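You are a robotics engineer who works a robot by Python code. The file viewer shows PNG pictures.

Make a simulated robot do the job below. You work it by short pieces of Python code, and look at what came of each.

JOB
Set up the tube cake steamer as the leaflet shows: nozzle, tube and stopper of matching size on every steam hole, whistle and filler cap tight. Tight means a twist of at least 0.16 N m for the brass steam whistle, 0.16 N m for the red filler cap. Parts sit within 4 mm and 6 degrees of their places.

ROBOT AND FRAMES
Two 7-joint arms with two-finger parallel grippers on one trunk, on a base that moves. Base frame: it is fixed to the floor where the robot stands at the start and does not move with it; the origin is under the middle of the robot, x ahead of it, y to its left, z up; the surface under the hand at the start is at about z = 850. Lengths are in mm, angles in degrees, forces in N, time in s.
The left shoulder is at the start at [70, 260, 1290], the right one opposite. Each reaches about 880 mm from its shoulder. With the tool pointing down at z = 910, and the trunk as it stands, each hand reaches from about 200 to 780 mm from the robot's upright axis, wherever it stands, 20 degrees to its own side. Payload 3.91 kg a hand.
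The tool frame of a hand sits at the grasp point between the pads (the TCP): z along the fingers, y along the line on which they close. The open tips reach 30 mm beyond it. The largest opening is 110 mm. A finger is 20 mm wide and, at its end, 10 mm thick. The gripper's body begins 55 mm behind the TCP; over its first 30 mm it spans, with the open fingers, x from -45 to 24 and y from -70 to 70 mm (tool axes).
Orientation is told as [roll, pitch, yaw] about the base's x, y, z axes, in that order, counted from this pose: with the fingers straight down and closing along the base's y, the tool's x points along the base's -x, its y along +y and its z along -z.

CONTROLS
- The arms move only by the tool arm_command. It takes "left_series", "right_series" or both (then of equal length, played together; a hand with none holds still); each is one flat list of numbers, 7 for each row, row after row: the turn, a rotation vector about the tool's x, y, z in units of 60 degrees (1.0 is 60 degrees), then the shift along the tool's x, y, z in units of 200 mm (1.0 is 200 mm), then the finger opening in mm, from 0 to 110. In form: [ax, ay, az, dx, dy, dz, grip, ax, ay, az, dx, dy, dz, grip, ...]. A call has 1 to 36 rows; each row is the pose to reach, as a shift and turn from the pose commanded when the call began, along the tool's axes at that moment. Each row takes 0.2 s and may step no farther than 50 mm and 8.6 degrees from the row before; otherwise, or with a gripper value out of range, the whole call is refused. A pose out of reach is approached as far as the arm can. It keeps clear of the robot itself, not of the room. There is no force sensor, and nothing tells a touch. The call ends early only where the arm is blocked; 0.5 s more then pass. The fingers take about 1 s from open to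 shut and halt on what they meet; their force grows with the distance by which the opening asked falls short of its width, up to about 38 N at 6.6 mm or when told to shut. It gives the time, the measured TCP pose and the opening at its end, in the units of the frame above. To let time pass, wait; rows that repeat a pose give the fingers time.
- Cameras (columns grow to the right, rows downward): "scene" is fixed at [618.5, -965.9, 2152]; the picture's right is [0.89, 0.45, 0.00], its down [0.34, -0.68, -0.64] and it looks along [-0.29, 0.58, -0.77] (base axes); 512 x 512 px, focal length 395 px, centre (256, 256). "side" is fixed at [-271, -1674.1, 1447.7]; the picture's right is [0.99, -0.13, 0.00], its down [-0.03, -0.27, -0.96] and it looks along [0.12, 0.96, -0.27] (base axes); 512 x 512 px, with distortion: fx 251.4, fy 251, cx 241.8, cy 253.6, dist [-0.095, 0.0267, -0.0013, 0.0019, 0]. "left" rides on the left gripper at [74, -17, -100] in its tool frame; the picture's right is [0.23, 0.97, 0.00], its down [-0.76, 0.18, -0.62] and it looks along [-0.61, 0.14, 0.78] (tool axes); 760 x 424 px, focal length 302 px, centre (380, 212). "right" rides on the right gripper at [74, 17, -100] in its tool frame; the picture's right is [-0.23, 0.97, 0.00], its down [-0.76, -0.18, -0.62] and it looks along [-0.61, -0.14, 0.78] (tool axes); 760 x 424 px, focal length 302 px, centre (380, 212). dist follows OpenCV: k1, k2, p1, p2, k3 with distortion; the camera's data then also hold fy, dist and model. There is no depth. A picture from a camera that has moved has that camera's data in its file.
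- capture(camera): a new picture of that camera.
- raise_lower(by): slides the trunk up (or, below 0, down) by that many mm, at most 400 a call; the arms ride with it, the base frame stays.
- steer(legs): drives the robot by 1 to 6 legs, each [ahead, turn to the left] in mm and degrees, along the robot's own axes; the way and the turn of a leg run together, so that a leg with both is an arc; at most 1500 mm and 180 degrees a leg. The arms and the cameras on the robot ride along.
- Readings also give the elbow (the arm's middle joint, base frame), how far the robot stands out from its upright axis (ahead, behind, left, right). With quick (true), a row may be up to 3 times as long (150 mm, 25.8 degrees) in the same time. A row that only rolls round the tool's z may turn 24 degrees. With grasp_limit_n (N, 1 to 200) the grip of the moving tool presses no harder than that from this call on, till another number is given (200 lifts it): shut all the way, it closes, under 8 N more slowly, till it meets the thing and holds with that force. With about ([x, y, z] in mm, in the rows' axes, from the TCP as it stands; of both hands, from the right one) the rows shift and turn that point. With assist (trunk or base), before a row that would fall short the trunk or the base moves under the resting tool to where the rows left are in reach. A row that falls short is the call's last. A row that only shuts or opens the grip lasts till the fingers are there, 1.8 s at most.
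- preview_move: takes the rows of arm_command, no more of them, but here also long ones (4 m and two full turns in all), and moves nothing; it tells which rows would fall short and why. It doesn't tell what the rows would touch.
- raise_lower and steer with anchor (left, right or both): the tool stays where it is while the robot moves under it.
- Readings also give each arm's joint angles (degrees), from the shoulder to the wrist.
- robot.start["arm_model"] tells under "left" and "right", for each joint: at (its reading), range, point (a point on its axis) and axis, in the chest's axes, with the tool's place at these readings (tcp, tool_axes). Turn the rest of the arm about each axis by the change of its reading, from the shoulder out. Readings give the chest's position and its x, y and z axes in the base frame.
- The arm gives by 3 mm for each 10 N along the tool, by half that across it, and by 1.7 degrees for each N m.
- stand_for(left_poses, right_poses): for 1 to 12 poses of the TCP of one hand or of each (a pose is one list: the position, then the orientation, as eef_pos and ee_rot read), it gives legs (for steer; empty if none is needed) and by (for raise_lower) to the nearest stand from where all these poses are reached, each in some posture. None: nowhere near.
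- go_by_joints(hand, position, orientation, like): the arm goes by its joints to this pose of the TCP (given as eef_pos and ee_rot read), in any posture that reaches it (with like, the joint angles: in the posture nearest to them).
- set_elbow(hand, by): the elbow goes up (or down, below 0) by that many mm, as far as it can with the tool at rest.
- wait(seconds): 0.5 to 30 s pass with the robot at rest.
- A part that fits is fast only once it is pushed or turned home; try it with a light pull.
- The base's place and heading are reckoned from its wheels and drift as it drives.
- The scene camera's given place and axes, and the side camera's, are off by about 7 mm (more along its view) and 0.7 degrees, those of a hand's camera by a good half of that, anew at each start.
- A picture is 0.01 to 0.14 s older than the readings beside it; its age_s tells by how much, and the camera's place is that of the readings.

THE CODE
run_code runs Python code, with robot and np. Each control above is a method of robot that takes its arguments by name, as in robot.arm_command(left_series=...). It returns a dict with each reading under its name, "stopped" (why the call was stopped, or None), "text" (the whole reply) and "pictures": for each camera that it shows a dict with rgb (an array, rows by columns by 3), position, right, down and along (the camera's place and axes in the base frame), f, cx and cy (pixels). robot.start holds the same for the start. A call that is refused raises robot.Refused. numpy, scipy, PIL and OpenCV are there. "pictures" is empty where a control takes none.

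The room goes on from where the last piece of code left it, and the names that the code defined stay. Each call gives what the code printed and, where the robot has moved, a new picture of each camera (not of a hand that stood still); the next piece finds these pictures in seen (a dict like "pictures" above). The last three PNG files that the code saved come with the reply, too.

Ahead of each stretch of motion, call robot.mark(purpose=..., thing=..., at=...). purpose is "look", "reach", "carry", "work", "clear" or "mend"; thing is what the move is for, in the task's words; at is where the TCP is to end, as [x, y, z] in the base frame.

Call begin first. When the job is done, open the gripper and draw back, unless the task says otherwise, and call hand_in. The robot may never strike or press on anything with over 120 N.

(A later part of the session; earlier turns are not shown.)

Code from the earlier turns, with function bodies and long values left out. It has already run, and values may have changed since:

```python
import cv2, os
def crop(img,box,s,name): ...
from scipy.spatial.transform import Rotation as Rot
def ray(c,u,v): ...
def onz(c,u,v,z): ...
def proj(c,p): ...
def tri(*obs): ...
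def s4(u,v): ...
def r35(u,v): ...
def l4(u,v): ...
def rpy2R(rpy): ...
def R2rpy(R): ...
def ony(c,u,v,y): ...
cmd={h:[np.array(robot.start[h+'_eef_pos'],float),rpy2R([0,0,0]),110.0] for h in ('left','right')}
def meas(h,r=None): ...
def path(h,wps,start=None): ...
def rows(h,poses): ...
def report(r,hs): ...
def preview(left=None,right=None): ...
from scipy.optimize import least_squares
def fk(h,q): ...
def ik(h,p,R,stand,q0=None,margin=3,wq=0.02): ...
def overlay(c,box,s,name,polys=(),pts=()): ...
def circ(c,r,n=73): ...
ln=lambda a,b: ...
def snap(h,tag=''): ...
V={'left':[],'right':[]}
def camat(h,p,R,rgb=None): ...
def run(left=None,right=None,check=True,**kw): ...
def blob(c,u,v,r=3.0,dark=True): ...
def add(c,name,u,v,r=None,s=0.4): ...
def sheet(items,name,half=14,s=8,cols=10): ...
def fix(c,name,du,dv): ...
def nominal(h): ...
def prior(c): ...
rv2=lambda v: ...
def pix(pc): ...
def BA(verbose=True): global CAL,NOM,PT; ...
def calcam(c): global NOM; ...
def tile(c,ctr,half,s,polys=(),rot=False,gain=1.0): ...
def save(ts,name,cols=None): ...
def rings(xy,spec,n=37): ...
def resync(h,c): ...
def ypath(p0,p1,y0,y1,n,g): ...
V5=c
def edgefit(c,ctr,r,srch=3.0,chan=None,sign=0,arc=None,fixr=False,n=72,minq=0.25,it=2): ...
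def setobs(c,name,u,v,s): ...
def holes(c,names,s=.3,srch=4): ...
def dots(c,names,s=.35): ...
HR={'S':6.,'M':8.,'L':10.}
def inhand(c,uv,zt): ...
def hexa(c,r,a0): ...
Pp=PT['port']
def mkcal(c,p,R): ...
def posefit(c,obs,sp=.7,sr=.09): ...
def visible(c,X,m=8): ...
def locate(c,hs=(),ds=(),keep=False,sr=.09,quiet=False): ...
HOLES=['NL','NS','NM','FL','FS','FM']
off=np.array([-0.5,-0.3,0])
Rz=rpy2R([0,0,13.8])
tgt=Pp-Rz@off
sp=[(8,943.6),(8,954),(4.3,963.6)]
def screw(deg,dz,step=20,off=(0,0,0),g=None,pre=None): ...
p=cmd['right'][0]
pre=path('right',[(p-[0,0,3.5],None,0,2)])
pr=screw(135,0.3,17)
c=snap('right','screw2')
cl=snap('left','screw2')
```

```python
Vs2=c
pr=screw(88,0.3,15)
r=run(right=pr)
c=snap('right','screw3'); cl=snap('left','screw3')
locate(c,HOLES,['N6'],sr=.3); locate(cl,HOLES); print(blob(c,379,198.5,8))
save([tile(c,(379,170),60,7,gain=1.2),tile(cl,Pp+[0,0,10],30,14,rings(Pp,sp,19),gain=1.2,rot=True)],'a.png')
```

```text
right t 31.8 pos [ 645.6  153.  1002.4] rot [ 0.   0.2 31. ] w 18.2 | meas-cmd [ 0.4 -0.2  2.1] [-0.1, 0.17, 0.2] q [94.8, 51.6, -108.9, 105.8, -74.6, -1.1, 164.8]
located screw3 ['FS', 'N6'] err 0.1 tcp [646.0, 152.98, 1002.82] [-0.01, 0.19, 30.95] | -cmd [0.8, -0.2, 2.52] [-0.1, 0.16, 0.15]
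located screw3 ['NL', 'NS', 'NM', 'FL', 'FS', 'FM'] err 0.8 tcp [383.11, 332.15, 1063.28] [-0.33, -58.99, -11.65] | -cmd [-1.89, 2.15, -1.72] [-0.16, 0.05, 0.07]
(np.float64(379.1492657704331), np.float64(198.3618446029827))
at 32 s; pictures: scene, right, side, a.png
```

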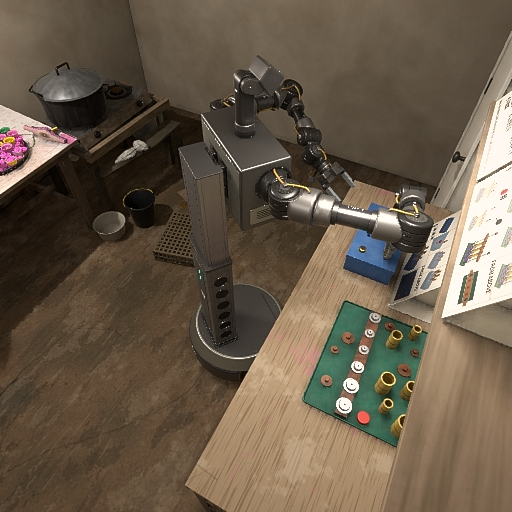

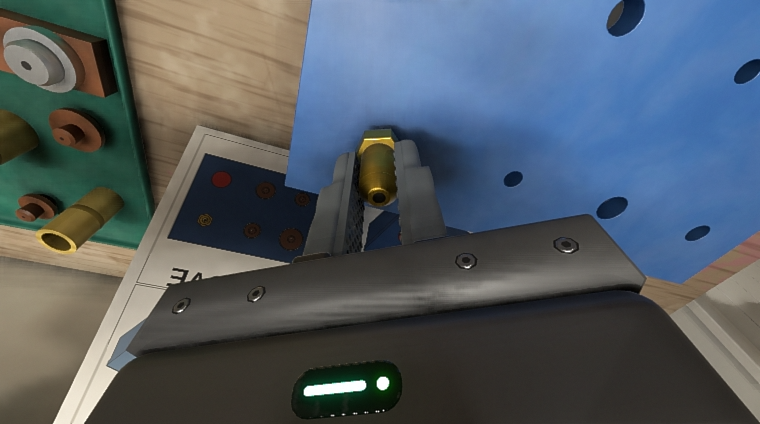

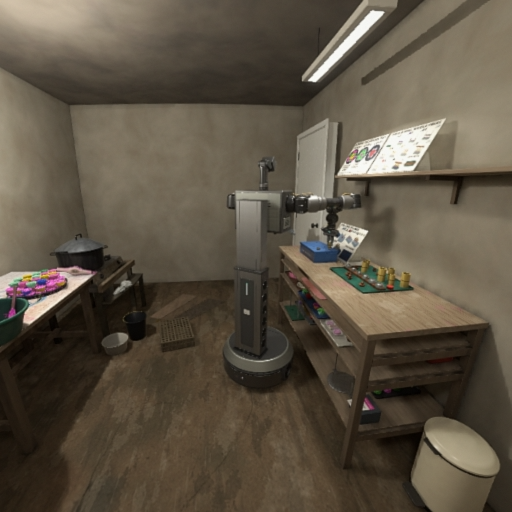

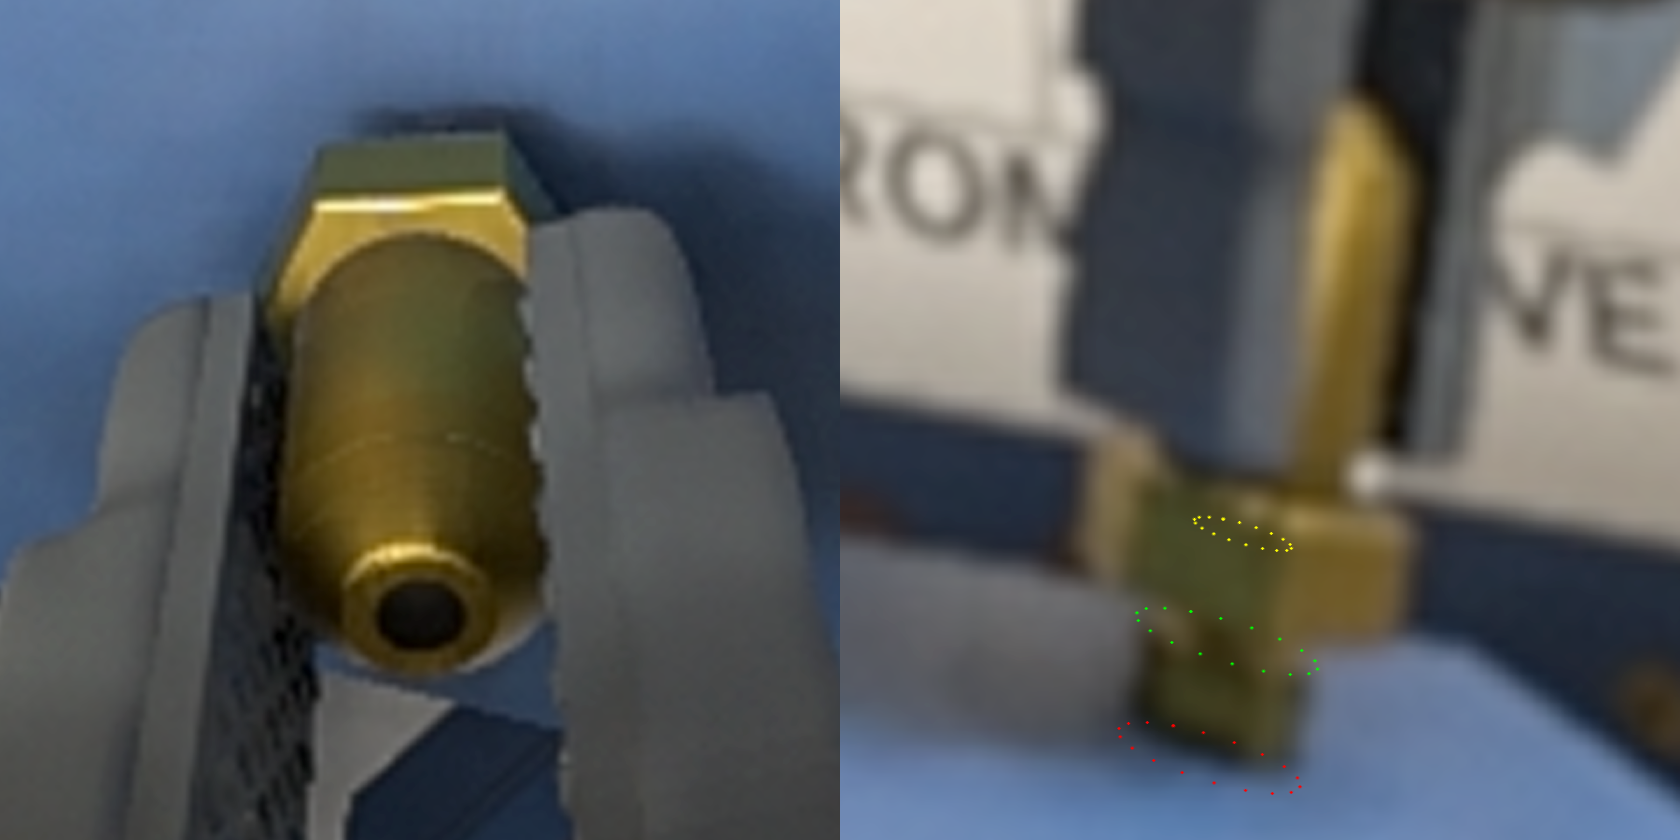

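```python
Vs3=c
p,R,_=cmd['right']
pre=path('right',[(p+[0,0,2.5],None,0,3),(None,None,34)])
pr=screw(-322,0,23,pre=pre)
robot.mark(purpose='work',thing='steam whistle',at=pr[-1][0].tolist())
r=run(right=pr)
c=snap('right','regrip_open'); cl=snap('left','regrip_open')
locate(c,HOLES,['N6','N5','P4'],sr=.2,keep=True); locate(cl,HOLES)
w=blob(c,379,198.5,8); print(w,onz(c['cal'],*w,1002))
save([tile(c,(379,170),60,7,gain=1.2),tile(cl,Pp+[0,0,10],30,14,rings(Pp,sp,19),gain=1.2,rot=True)],'a.png')
```

```text
Traceback (most recent call last):
  File "code25", line 7, in <module>
    r=run(right=pr)
  File "code12", line 9, in run
    if 'every row is in reach' not in t: raise RuntimeError('not run: '+t)
                                         ^^^^^^^^^^^^^^^^^^^^^^^^^^^^^^^^^
RuntimeError: not run: right hand would fall short: row 10, 11, 12, 13, 14, 15, 16 (row 10: joint 5, 7 at its end (1 is at the shoulder); short by 2.0 mm and 166.0 degrees; another posture of the arm reaches the last pose; with assist the robot looks for a place from which the rows are in reach)
at 32 s; pictures: scene, side
```

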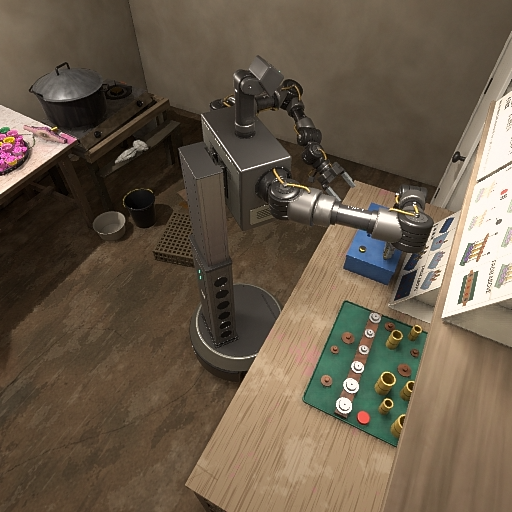

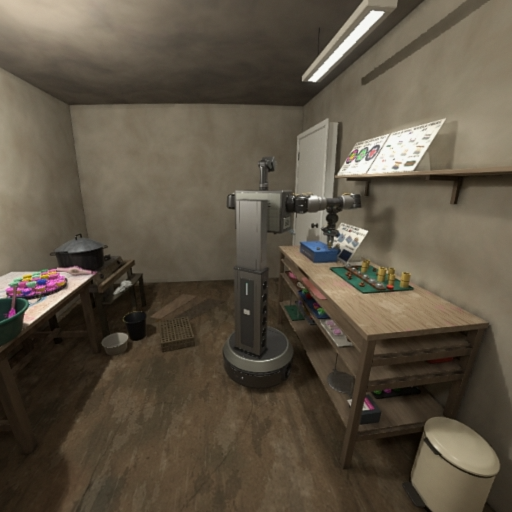

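```python
def rows(h,poses):
    p0,Ra,_=cmd[h]; s=[]; prev=np.zeros(3)
    for p,R,g in poses:
        v=np.degrees(Rot.from_matrix(Ra.T@R).as_rotvec()); n=np.linalg.norm(v)
        if n>1e-6:
            w=v*(1-360/n)
            if np.linalg.norm(w-prev)<np.linalg.norm(v-prev): v=w
        prev=v
        s+=list(v/60)+list(Ra.T@(p-p0)/200)+[float(g)]
    return [float(x) for x in s]
r=run(right=pr)
c=snap('right','regrip_open'); cl=snap('left','regrip_open')
locate(c,HOLES,['N6','N5','P4'],sr=.2,keep=True); locate(cl,HOLES)
w=blob(c,379,198.5,8); print(w,onz(c['cal'],*w,1002))
save([tile(c,(379,170),60,7,gain=1.2),tile(cl,Pp+[0,0,10],30,14,rings(Pp,sp,19),gain=1.2,rot=True)],'a.png')
```

```text
right t 35.7 pos [ 645.9  152.8 1002.4] rot [ 0.1 -0.1 -7. ] w 33.9 | meas-cmd [ 0.7 -0.4 -0.4] [0.09, -0.11, 0.2] q [106.1, 48.2, -127.1, 107.6, -63.1, 2.8, -154.1]
located regrip_open ['FS', 'N6', 'N5'] err 0.6 tcp [646.3, 152.24, 1002.22] [0.04, -0.12, -6.99] | -cmd [1.1, -0.94, -0.58] [0.02, -0.12, 0.21]
located regrip_open ['NL', 'NS', 'NM', 'FL', 'FS', 'FM'] err 0.5 tcp [383.82, 332.01, 1062.85] [-0.35, -58.96, -11.63] | -cmd [-1.18, 2.01, -2.15] [-0.17, 0.08, 0.07]
(np.float64(379.7206824724289), np.float64(197.79619650024145)) [ 646.6  152.3 1002. ]
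at 36 s; pictures: scene, right, side, a.png
```

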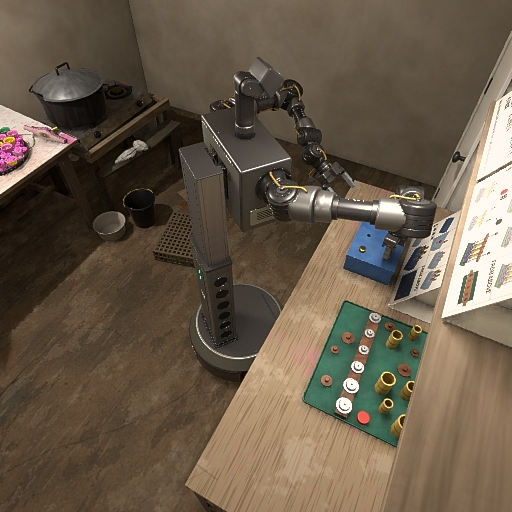

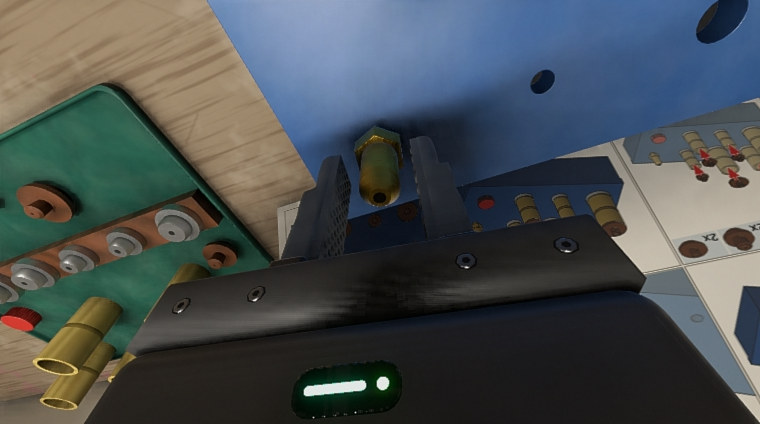

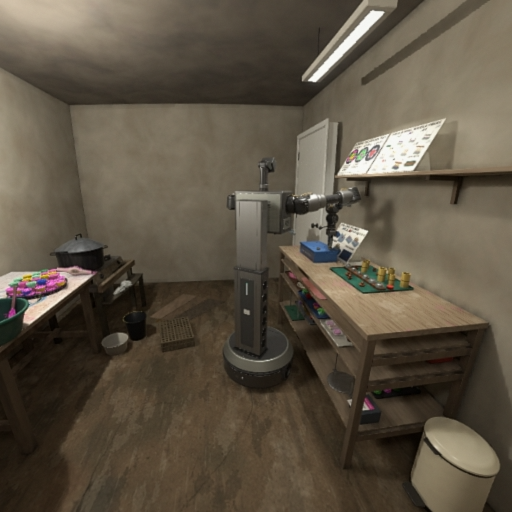

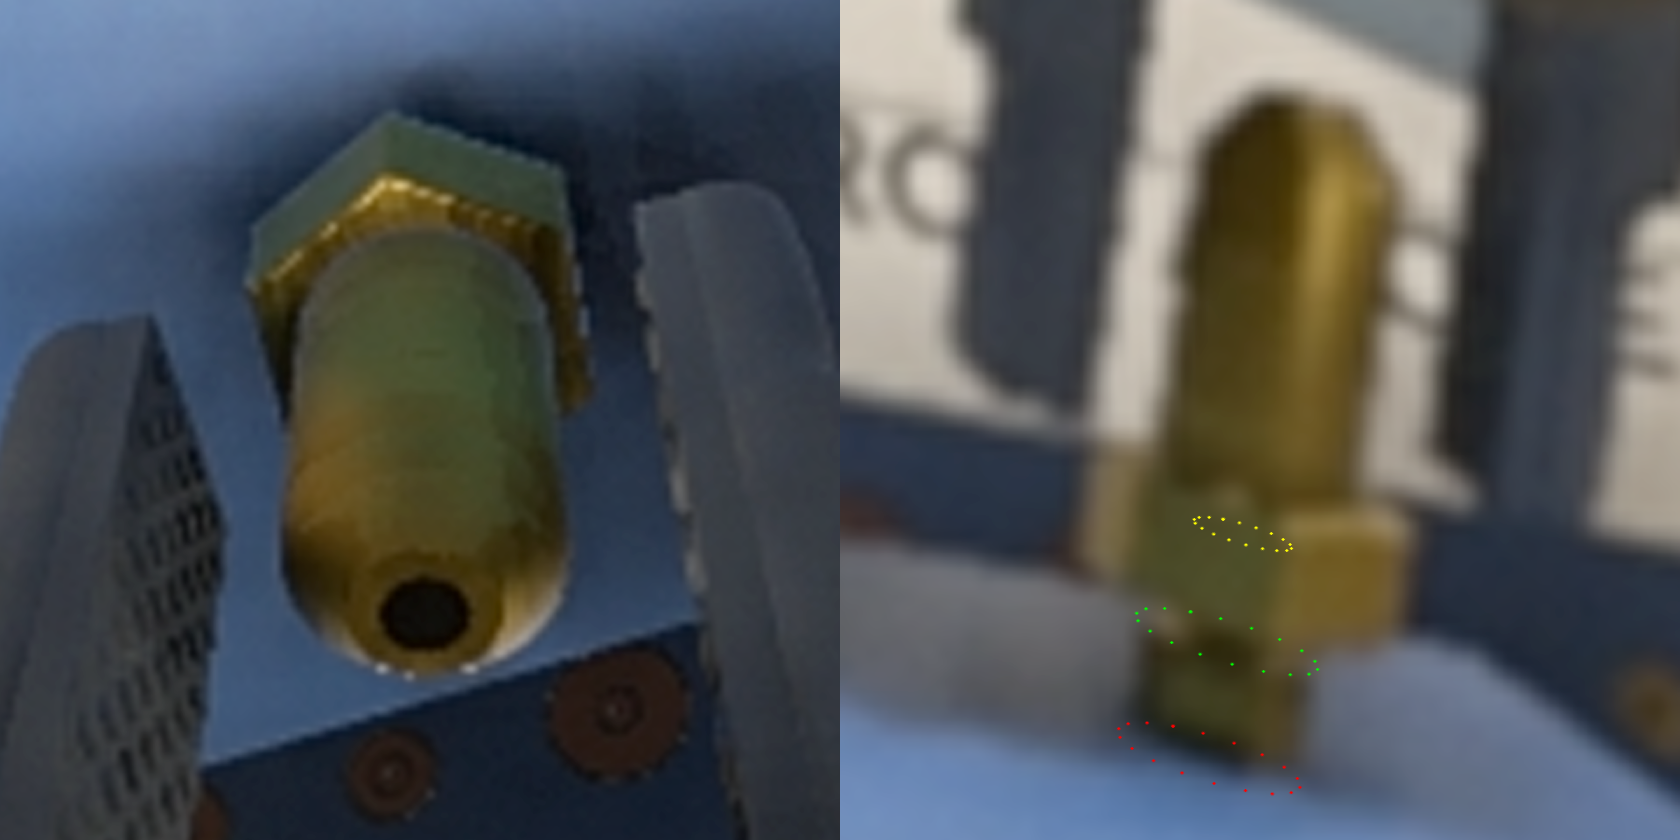

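```python
Vro=c
pre=path('right',[(None,None,0)])
pr=screw(100,1.2,15,pre=pre)
r=run(right=pr)
c=snap('right','screw4'); cl=snap('left','screw4')
locate(c,HOLES,sr=.3); locate(cl,HOLES); print(blob(c,379,198.5,8))
save([tile(c,(379,170),60,7,gain=1.2),tile(cl,Pp+[0,0,10],30,14,rings(Pp,sp,19),gain=1.2,rot=True)],'a.png')
```

```text
right t 38.3 pos [ 645.1  153.2 1002.6] rot [  -0.1    0.  -107.2] w 18.1 | meas-cmd [-0.1  0.   1. ] [0.03, 0.1, -0.0] q [100.2, 50.2, -117.7, 106.6, -69.2, 0.8, -55.6]
located screw4 ['NM'] err 0.0 tcp [645.39, 152.81, 1001.94] [-0.12, 0.01, -107.2] | -cmd [0.19, -0.37, 0.34] [0.05, 0.11, -0.0]
located screw4 ['NL', 'NS', 'NM', 'FL', 'FS', 'FM'] err 0.6 tcp [383.4, 331.95, 1063.06] [-0.31, -58.97, -11.68] | -cmd [-1.6, 1.95, -1.94] [-0.15, 0.07, 0.06]
(np.float64(378.9454706822948), np.float64(198.0135907785701))
at 38 s; pictures: scene, right, side, a.png
```

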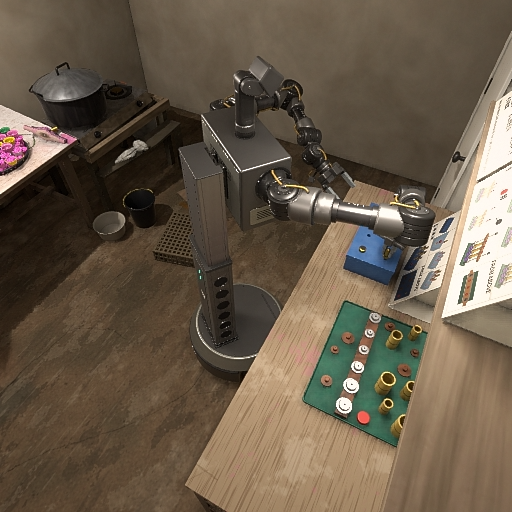

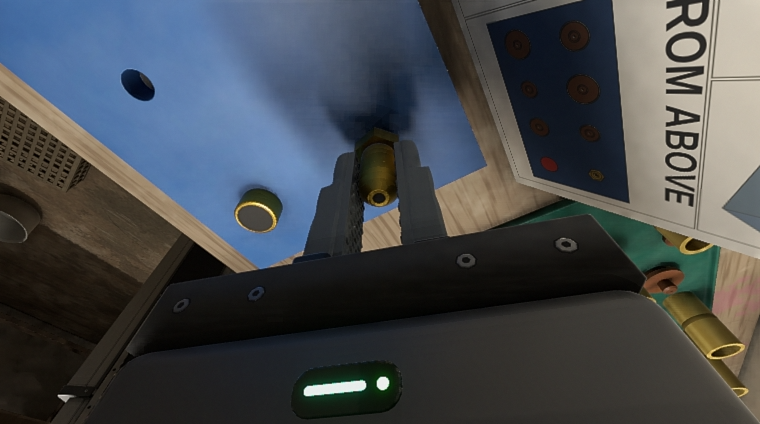

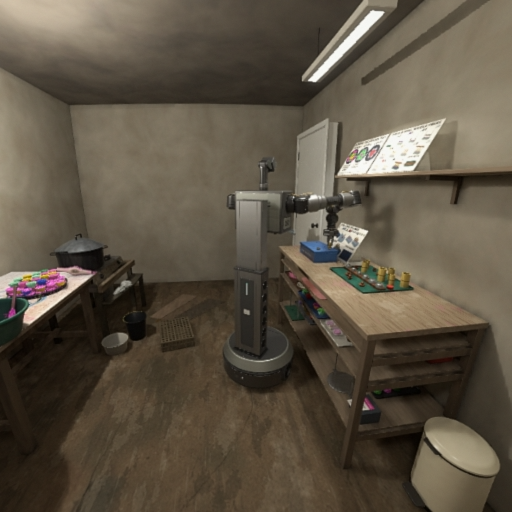

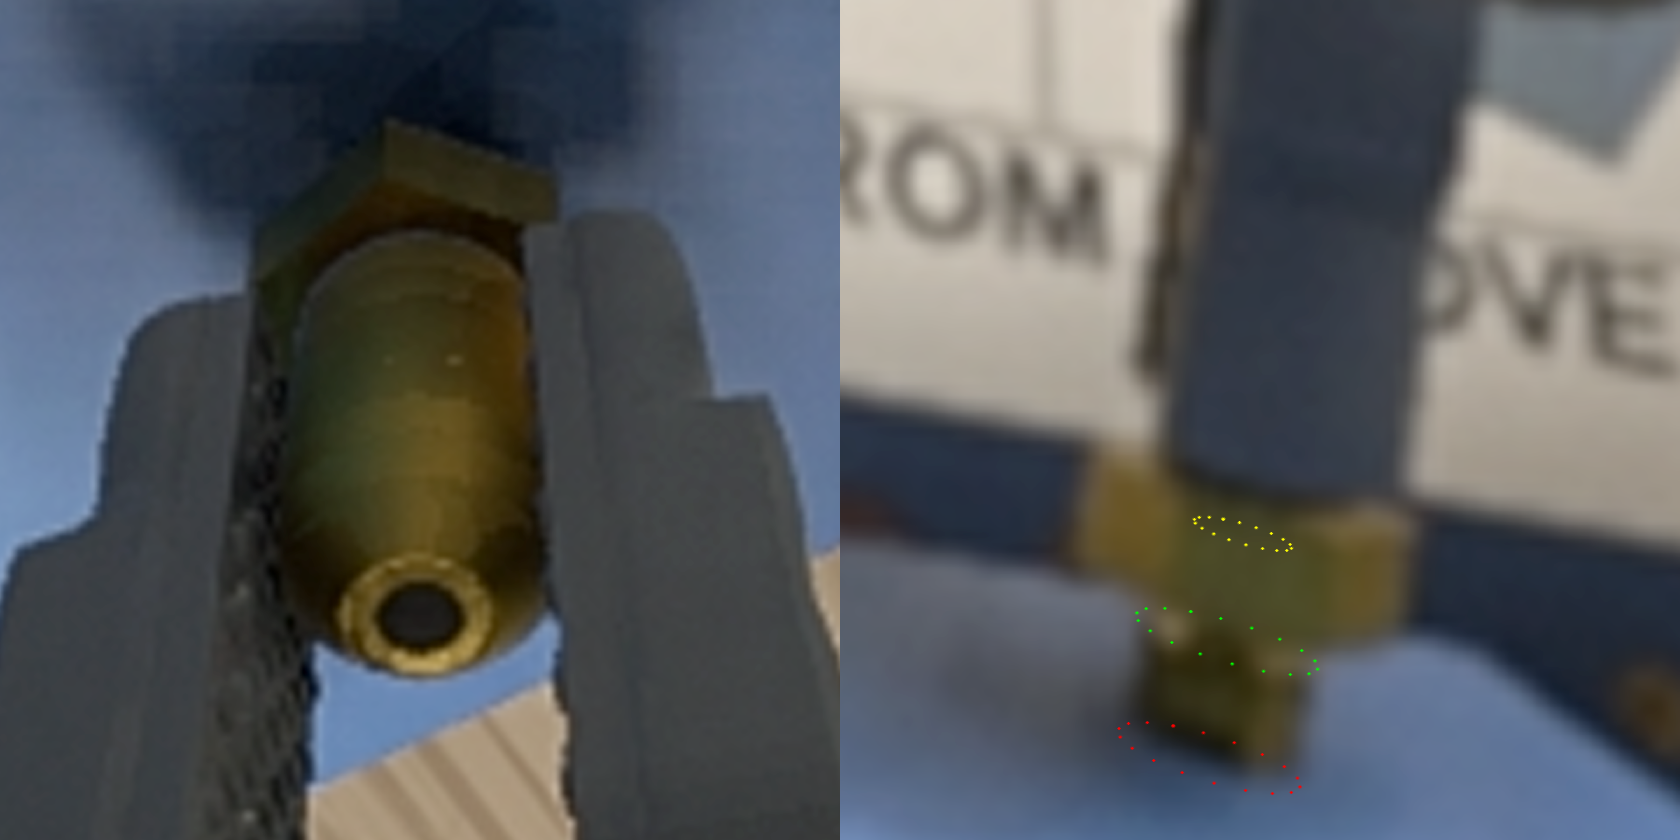

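```python
pr=screw(110,1.2,16)
r=run(right=pr)
c=snap('right','screw5'); cl=snap('left','screw5')
locate(c,HOLES,sr=.3); locate(cl,HOLES); print(blob(c,379,198.5,8))
save([tile(c,(379,170),60,7,gain=1.2),tile(cl,Pp+[0,0,10],30,14,rings(Pp,sp,19),gain=1.2,rot=True)],'a.png')
```

```text
right t 40.2 pos [ 645.   153.3 1002.2] rot [ -0.1  -0.2 143.1] w 18.1 | meas-cmd [-0.2  0.1  1.8] [0.2, 0.1, 0.3] q [96.9, 51.2, -112.7, 106.2, -72.1, -0.6, 53.5]
located screw5 ['FS'] err 0.2 tcp [645.49, 152.98, 1001.88] [-0.06, -0.09, 142.94] | -cmd [0.29, -0.2, 1.48] [0.1, 0.04, 0.14]
located screw5 ['NL', 'NS', 'NM', 'FL', 'FS', 'FM'] err 0.5 tcp [383.33, 332.1, 1062.91] [-0.33, -58.96, -11.65] | -cmd [-1.67, 2.1, -2.09] [-0.16, 0.07, 0.07]
(np.float64(379.0607544605726), np.float64(198.31992390693486))
at 40 s; pictures: scene, right, side, a.png
```

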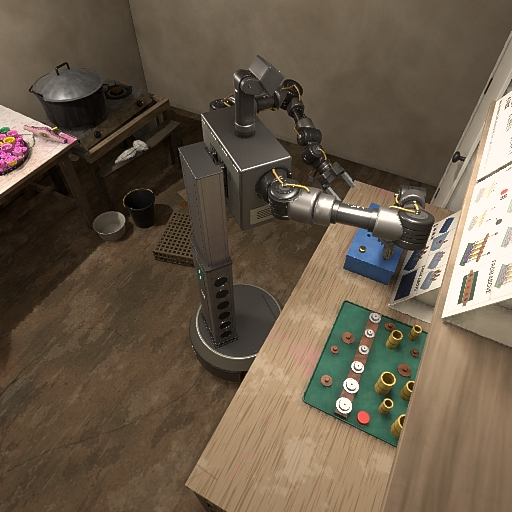

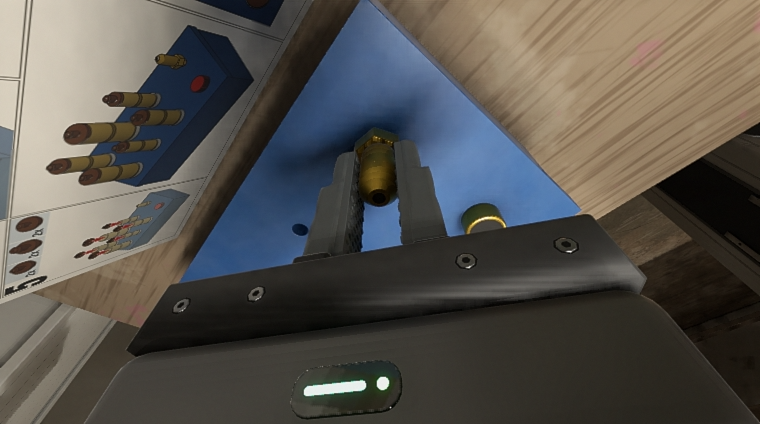

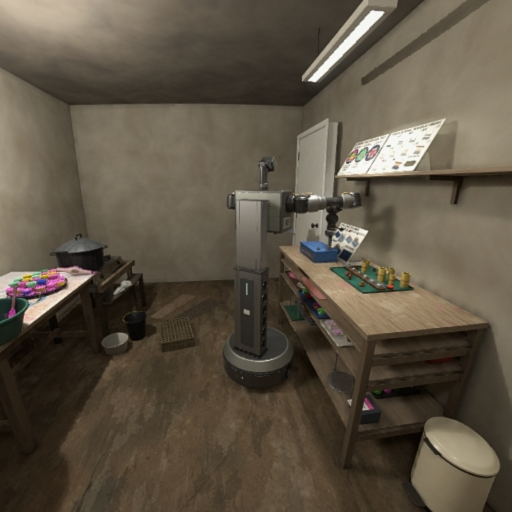

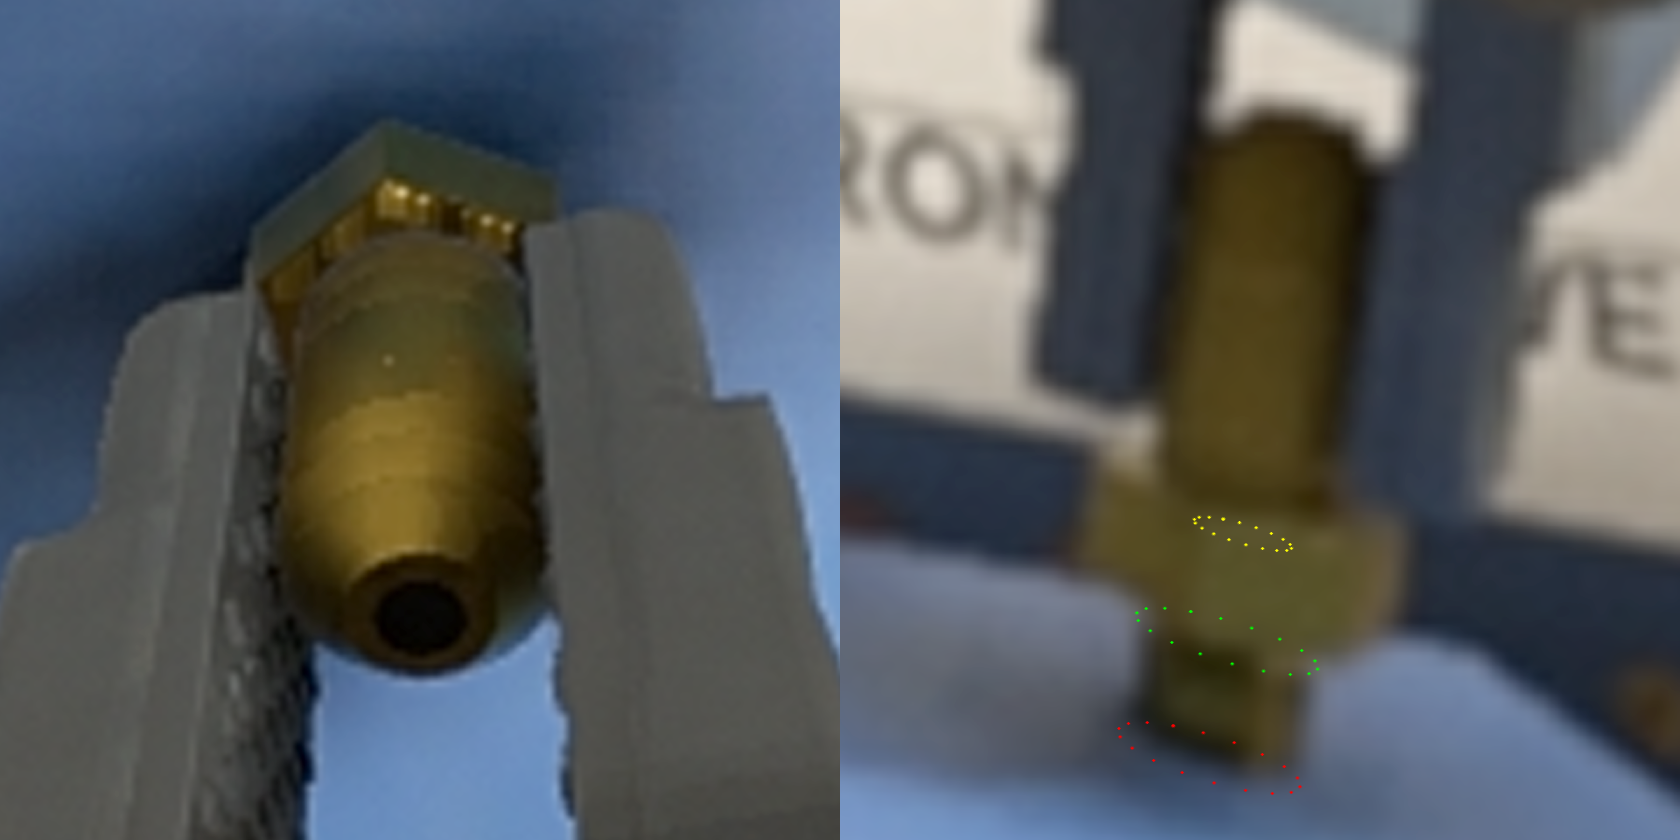

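```python
pr=screw(105,0.3,13.2)
r=run(right=pr)
c=snap('right','screw6'); cl=snap('left','screw6')
locate(c,HOLES,['N6'],sr=.5); locate(cl,HOLES); print(blob(c,379,198.5,8))
save([tile(c,(379,170),60,7,gain=1.2),tile(cl,Pp+[0,0,10],30,14,rings(Pp,sp,19),gain=1.2,rot=True)],'a.png')
```

```text
right t 42.3 pos [ 646.3  152.4 1001.2] rot [-0.1 -0.2 37.6] w 18.1 | meas-cmd [ 1.1 -0.8  1.1] [0.04, -0.22, -0.2] q [95.2, 51.6, -109.5, 106.1, -74.3, -1.1, 158.5]
located screw6 ['NS', 'NM', 'FS'] err 0.3 tcp [645.84, 153.02, 1001.54] [-0.13, 0.02, 37.6] | -cmd [0.63, -0.16, 1.44] [-0.11, -0.06, -0.2]
located screw6 ['NL', 'NS', 'NM', 'FL', 'FS', 'FM'] err 0.6 tcp [383.31, 332.07, 1062.79] [-0.31, -58.98, -11.69] | -cmd [-1.69, 2.07, -2.21] [-0.15, 0.05, 0.05]
(np.float64(379.21188665043763), np.float64(198.90389246601245))
at 42 s; pictures: scene, right, side, a.png
```

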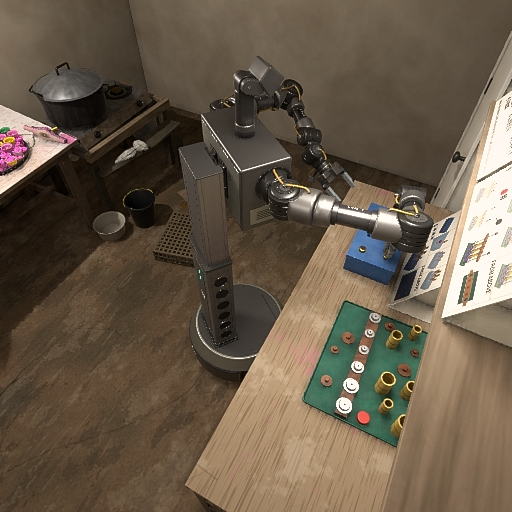

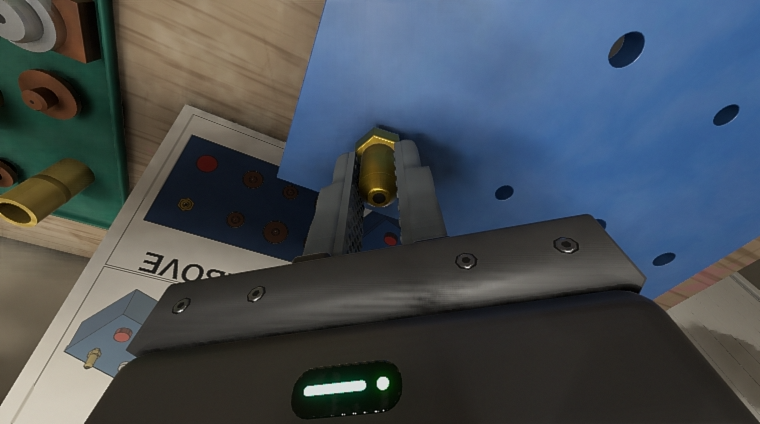

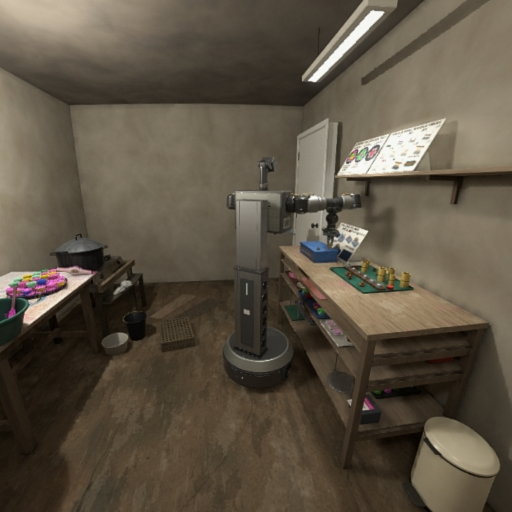

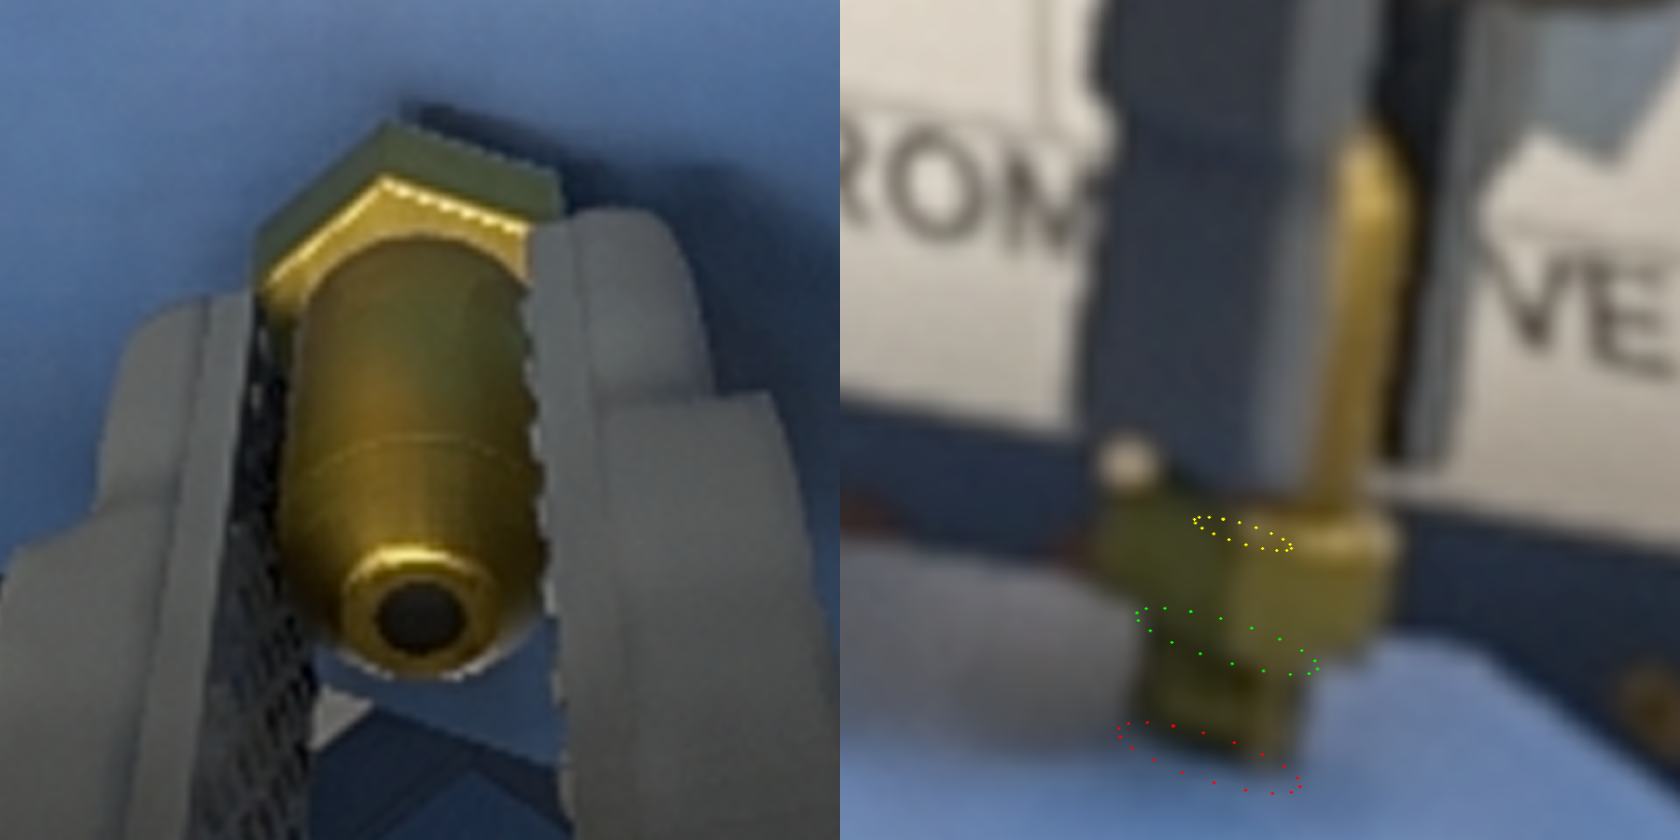

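```python
p,R,_=cmd['right']
pre=path('right',[(p+[0,0,1.3],None,0,3),(None,None,32)])
pr=screw(-322,0,23,pre=pre)
pr=pr+[(pr[-1][0],pr[-1][1],0)]
pr=screw(140,1.5,15.6,pre=pr)
print(len(pr))
r=run(right=pr)
c=snap('right','screw7'); cl=snap('left','screw7')
locate(c,HOLES,sr=.5); locate(cl,HOLES); print(blob(c,379,198.5,8))
save([tile(c,(379,170),60,7,gain=1.2),tile(cl,Pp+[0,0,10],30,14,rings(Pp,sp,19),gain=1.2,rot=True)],'a.png')
```

```text
26
right t 49.0 pos [645.8 152.3 999.3] rot [   0.1    0.  -140.3] w 18.0 | meas-cmd [ 0.6 -0.9 -0.6] [-0.08, -0.06, -0.1] q [98.3, 50.8, -114.4, 106.5, -71.4, 0.1, -22.8]
located screw7 ['NS', 'NM', 'FS'] err 0.3 tcp [644.95, 152.31, 1000.21] [-0.15, -0.07, -140.37] | -cmd [-0.26, -0.87, 0.31] [0.07, 0.14, -0.17]
located screw7 ['NL', 'NS', 'NM', 'FL', 'FS', 'FM'] err 0.6 tcp [383.03, 331.52, 1063.05] [-0.28, -59.0, -11.66] | -cmd [-1.97, 1.52, -1.95] [-0.14, 0.03, 0.1]
(np.float64(378.23017816004153), np.float64(196.71701727352186))
at 49 s; pictures: scene, right, side, a.png
```

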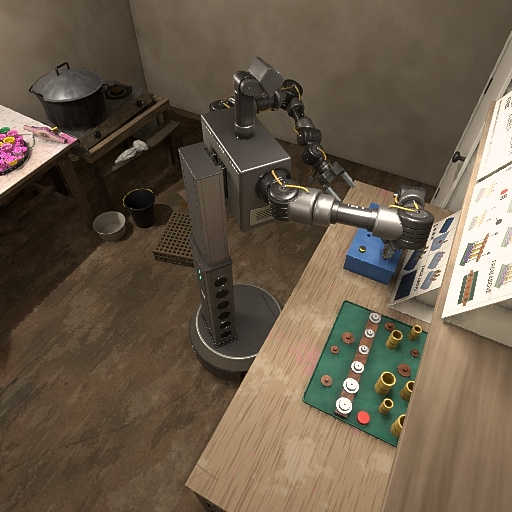

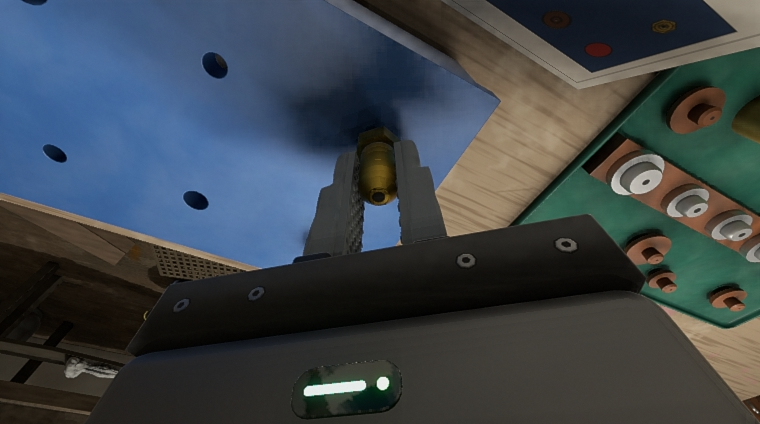

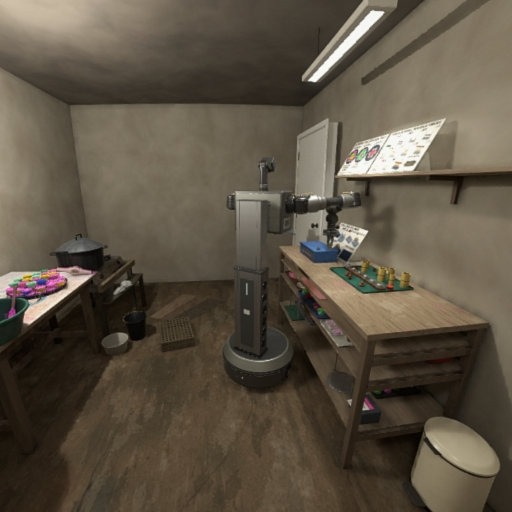

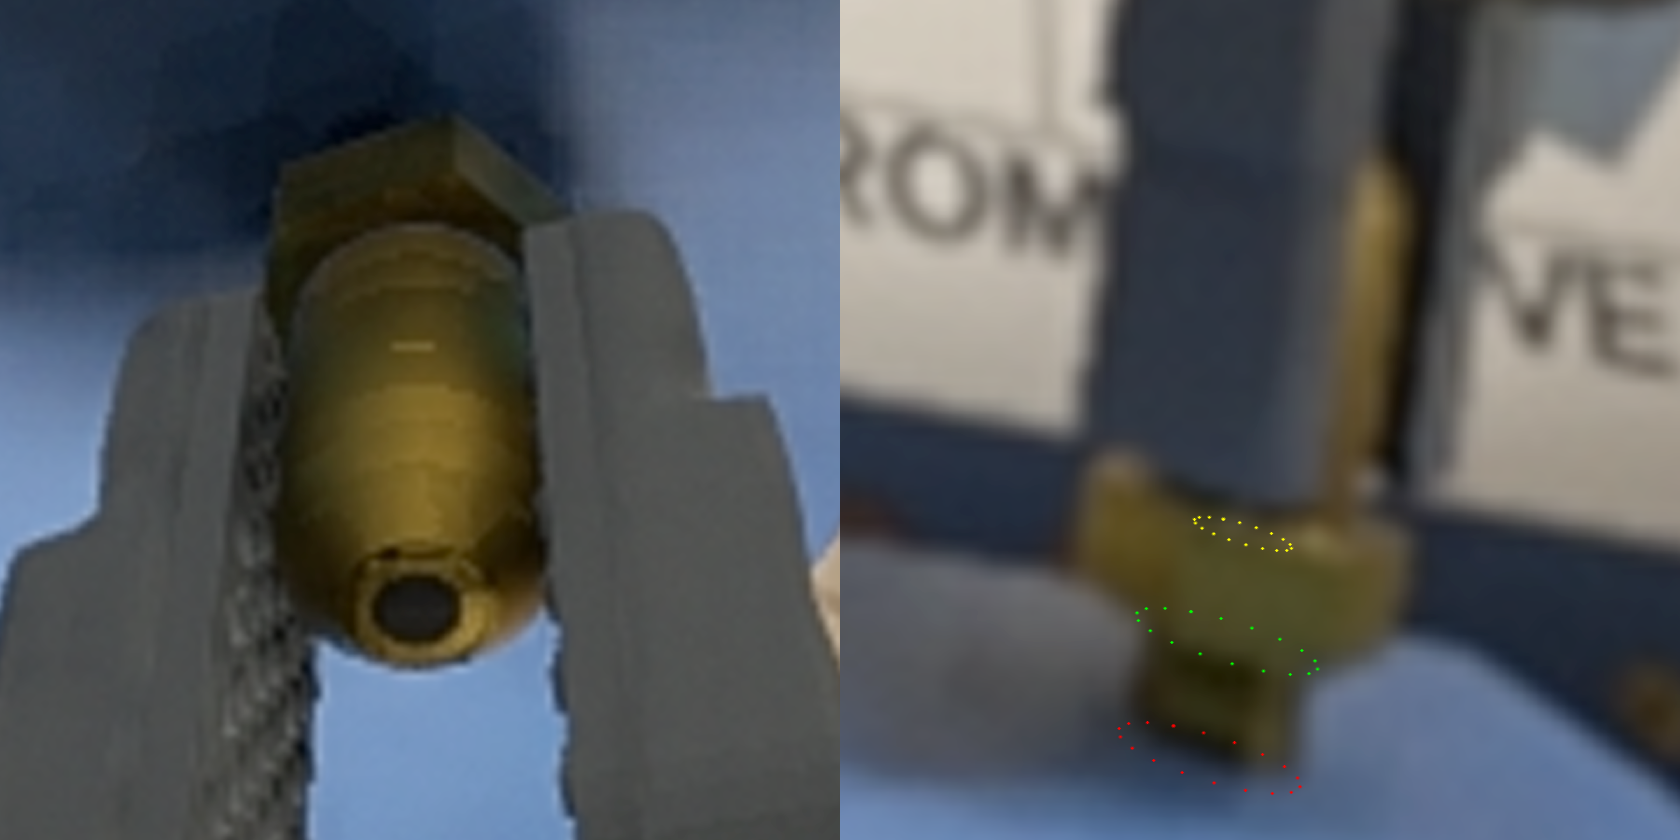

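```python
pr=screw(90,0.6,13)
r=run(right=pr)
c=snap('right','screw8'); cl=snap('left','screw8')
locate(c,HOLES,sr=.5); locate(cl,HOLES); print(blob(c,379,198.5,8))
save([tile(c,(379,170),60,7,gain=1.2),tile(cl,Pp+[0,0,10],30,14,rings(Pp,sp,19),gain=1.2,rot=True)],'a.png')
```

```text
right t 50.9 pos [ 645.9  153.5 1000.9] rot [  0.    0.  129.5] w 18.0 | meas-cmd [0.7 0.3 1.6] [0.0, 0.0, -0.3] q [97.2, 51.1, -112.2, 106.4, -72.8, -0.2, 67.0]
located screw8 [] err 0 tcp [645.55, 153.07, 1000.23] [-0.01, -0.05, 129.54] | -cmd [0.35, -0.11, 0.93] [0.05, 0.02, -0.26]
located screw8 ['NL', 'NS', 'NM', 'FL', 'FS', 'FM'] err 0.7 tcp [383.16, 331.94, 1062.5] [-0.42, -58.95, -11.54] | -cmd [-1.84, 1.94, -2.5] [-0.2, 0.09, 0.1]
(np.float64(378.6816507699935), np.float64(197.17658190991588))
at 51 s; pictures: scene, right, side, a.png
```

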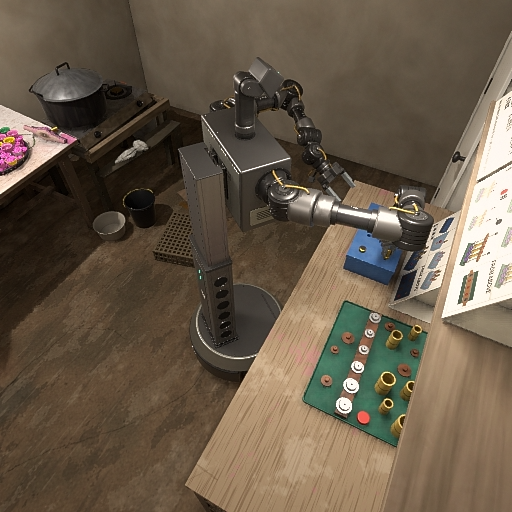

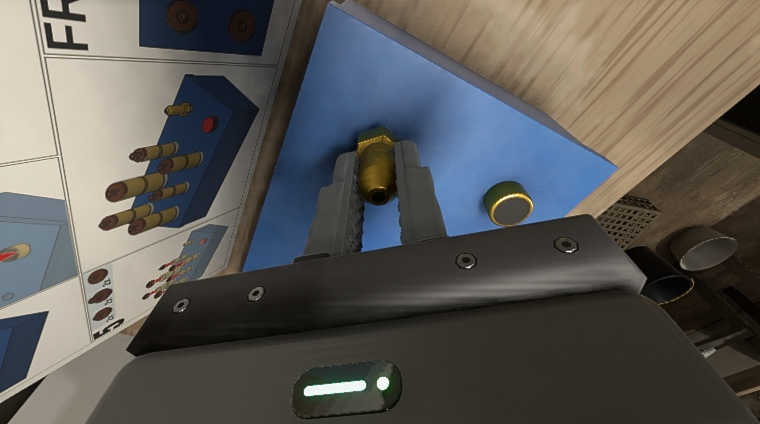

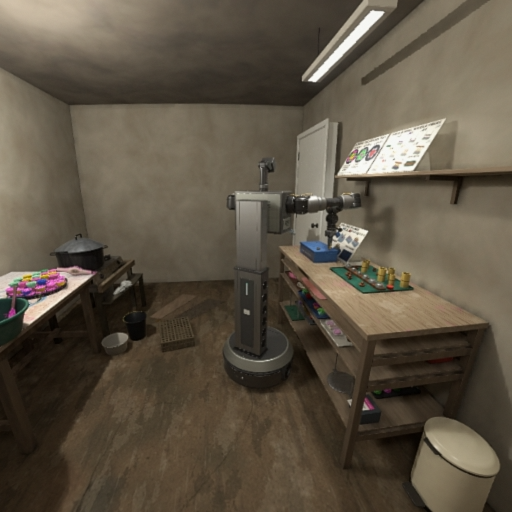

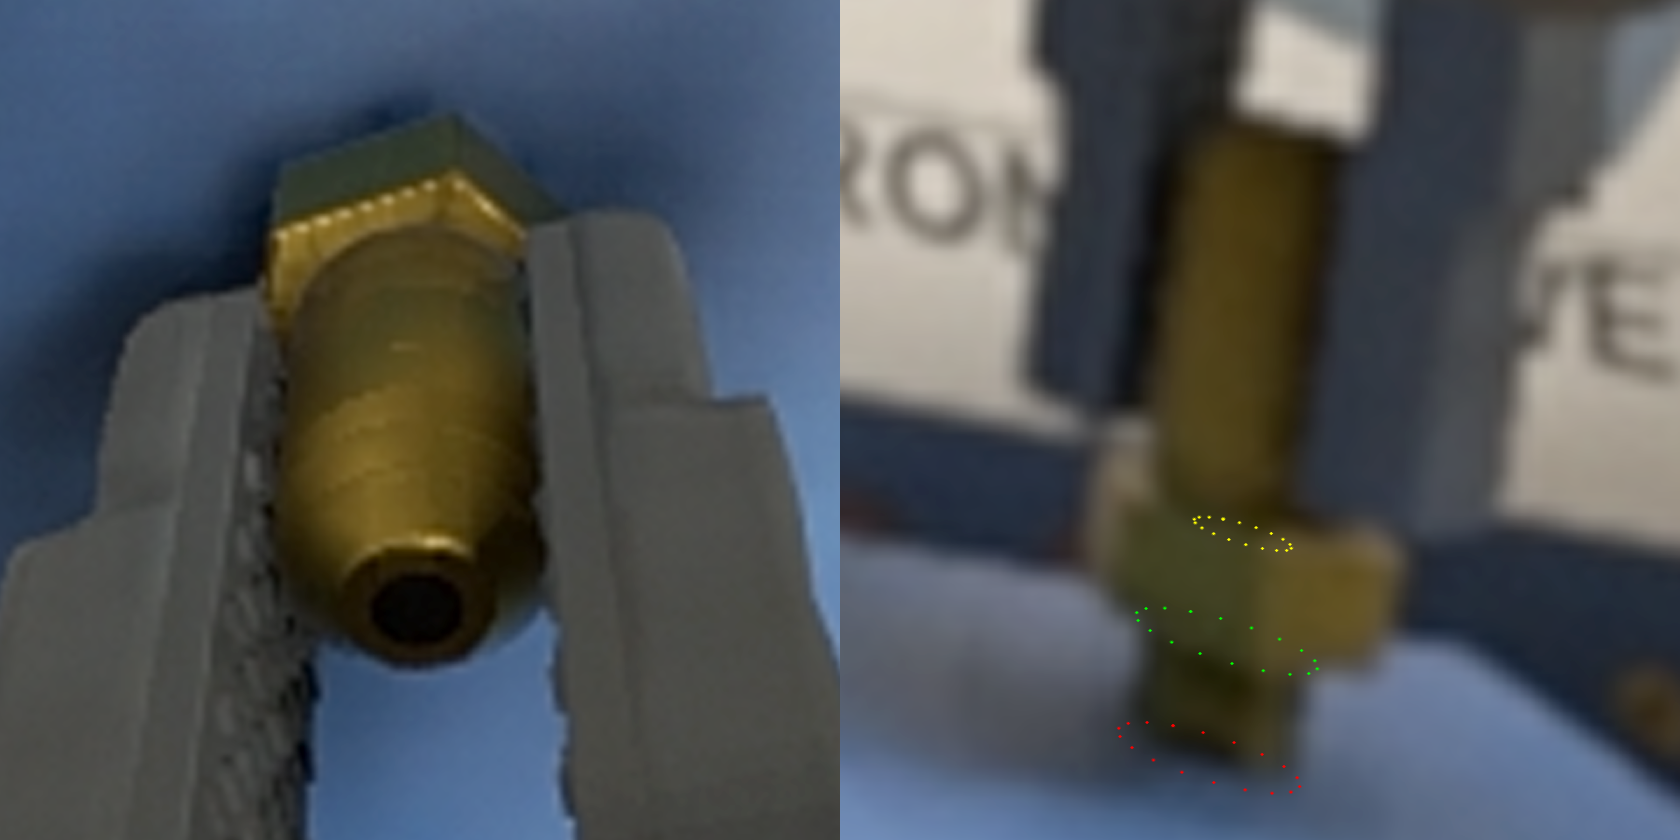

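```python
def rect(c,ctr,half,s,gain=1.2,d=None):
    """rectified side view: vertical plane through ctr, facing the camera"""
    cc=calcam(c) if 'hand' in c else c; ctr=np.array(ctr,float)
    dd=ctr-cc['position']; dd[2]=0; dd/=np.linalg.norm(dd); e=np.array([dd[1],-dd[0],0])
    a=np.arange(-half[0],half[0],1/s); b=np.arange(half[1],-half[1],-1/s); A,B=np.meshgrid(a,b)
    X=ctr+A[...,None]*e+B[...,None]*np.array([0,0,1.]); uv=proj(cc,X.reshape(-1,3)).reshape(A.shape+(2,))-.5
    im=cv2.remap(cc['rgb'],uv[...,0].astype(np.float32),uv[...,1].astype(np.float32),cv2.INTER_CUBIC)
    return (255*(im/255.)**(1/gain)).astype(np.uint8)
LV={c['tag']:c for c in V['left']}
ts=[]
for k in ['on_port','screw1','screw6','screw2','screw5','screw7','screw3','screw8']:
    im=rect(LV[k],[Pp[0],Pp[1],962],(20,22),11,1.4).copy()
    for z in (945,950,955,960,965,970):
        y=int((962+22-z)*11); cv2.line(im,(0,y),(440,y),(255,0,0),1) if z%10==0 else cv2.line(im,(0,y),(60,y),(255,0,0),1)
    cv2.putText(im,k,(3,16),0,.6,(255,255,0),1); ts.append(im)
save(ts,'a.png',4)
from scipy.ndimage import gaussian_filter1d
for k in ['on_port','screw1','screw2','screw3','regrip_open','screw4','screw5','screw6','screw7','screw8']:
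    im=rect(LV[k],[Pp[0],Pp[1],957],(16,8),10,1).astype(float); yb=im[...,2]-im[...,0]
    out=[]
    for a,b in ((250,275),):
        pf=yb[:,a:b].mean(1); g=gaussian_filter1d(pf,6,order=1); out.append(round(965-g.argmax()/10,2))
    print(k,out)
```

```text
on_port [np.float64(957.9)]
screw1 [np.float64(957.4)]
screw2 [np.float64(957.3)]
screw3 [np.float64(956.7)]
regrip_open [np.float64(956.4)]
screw4 [np.float64(956.3)]
screw5 [np.float64(955.5)]
screw6 [np.float64(955.2)]
screw7 [np.float64(954.7)]
screw8 [np.float64(954.5)]
at 51 s; pictures: a.png
```

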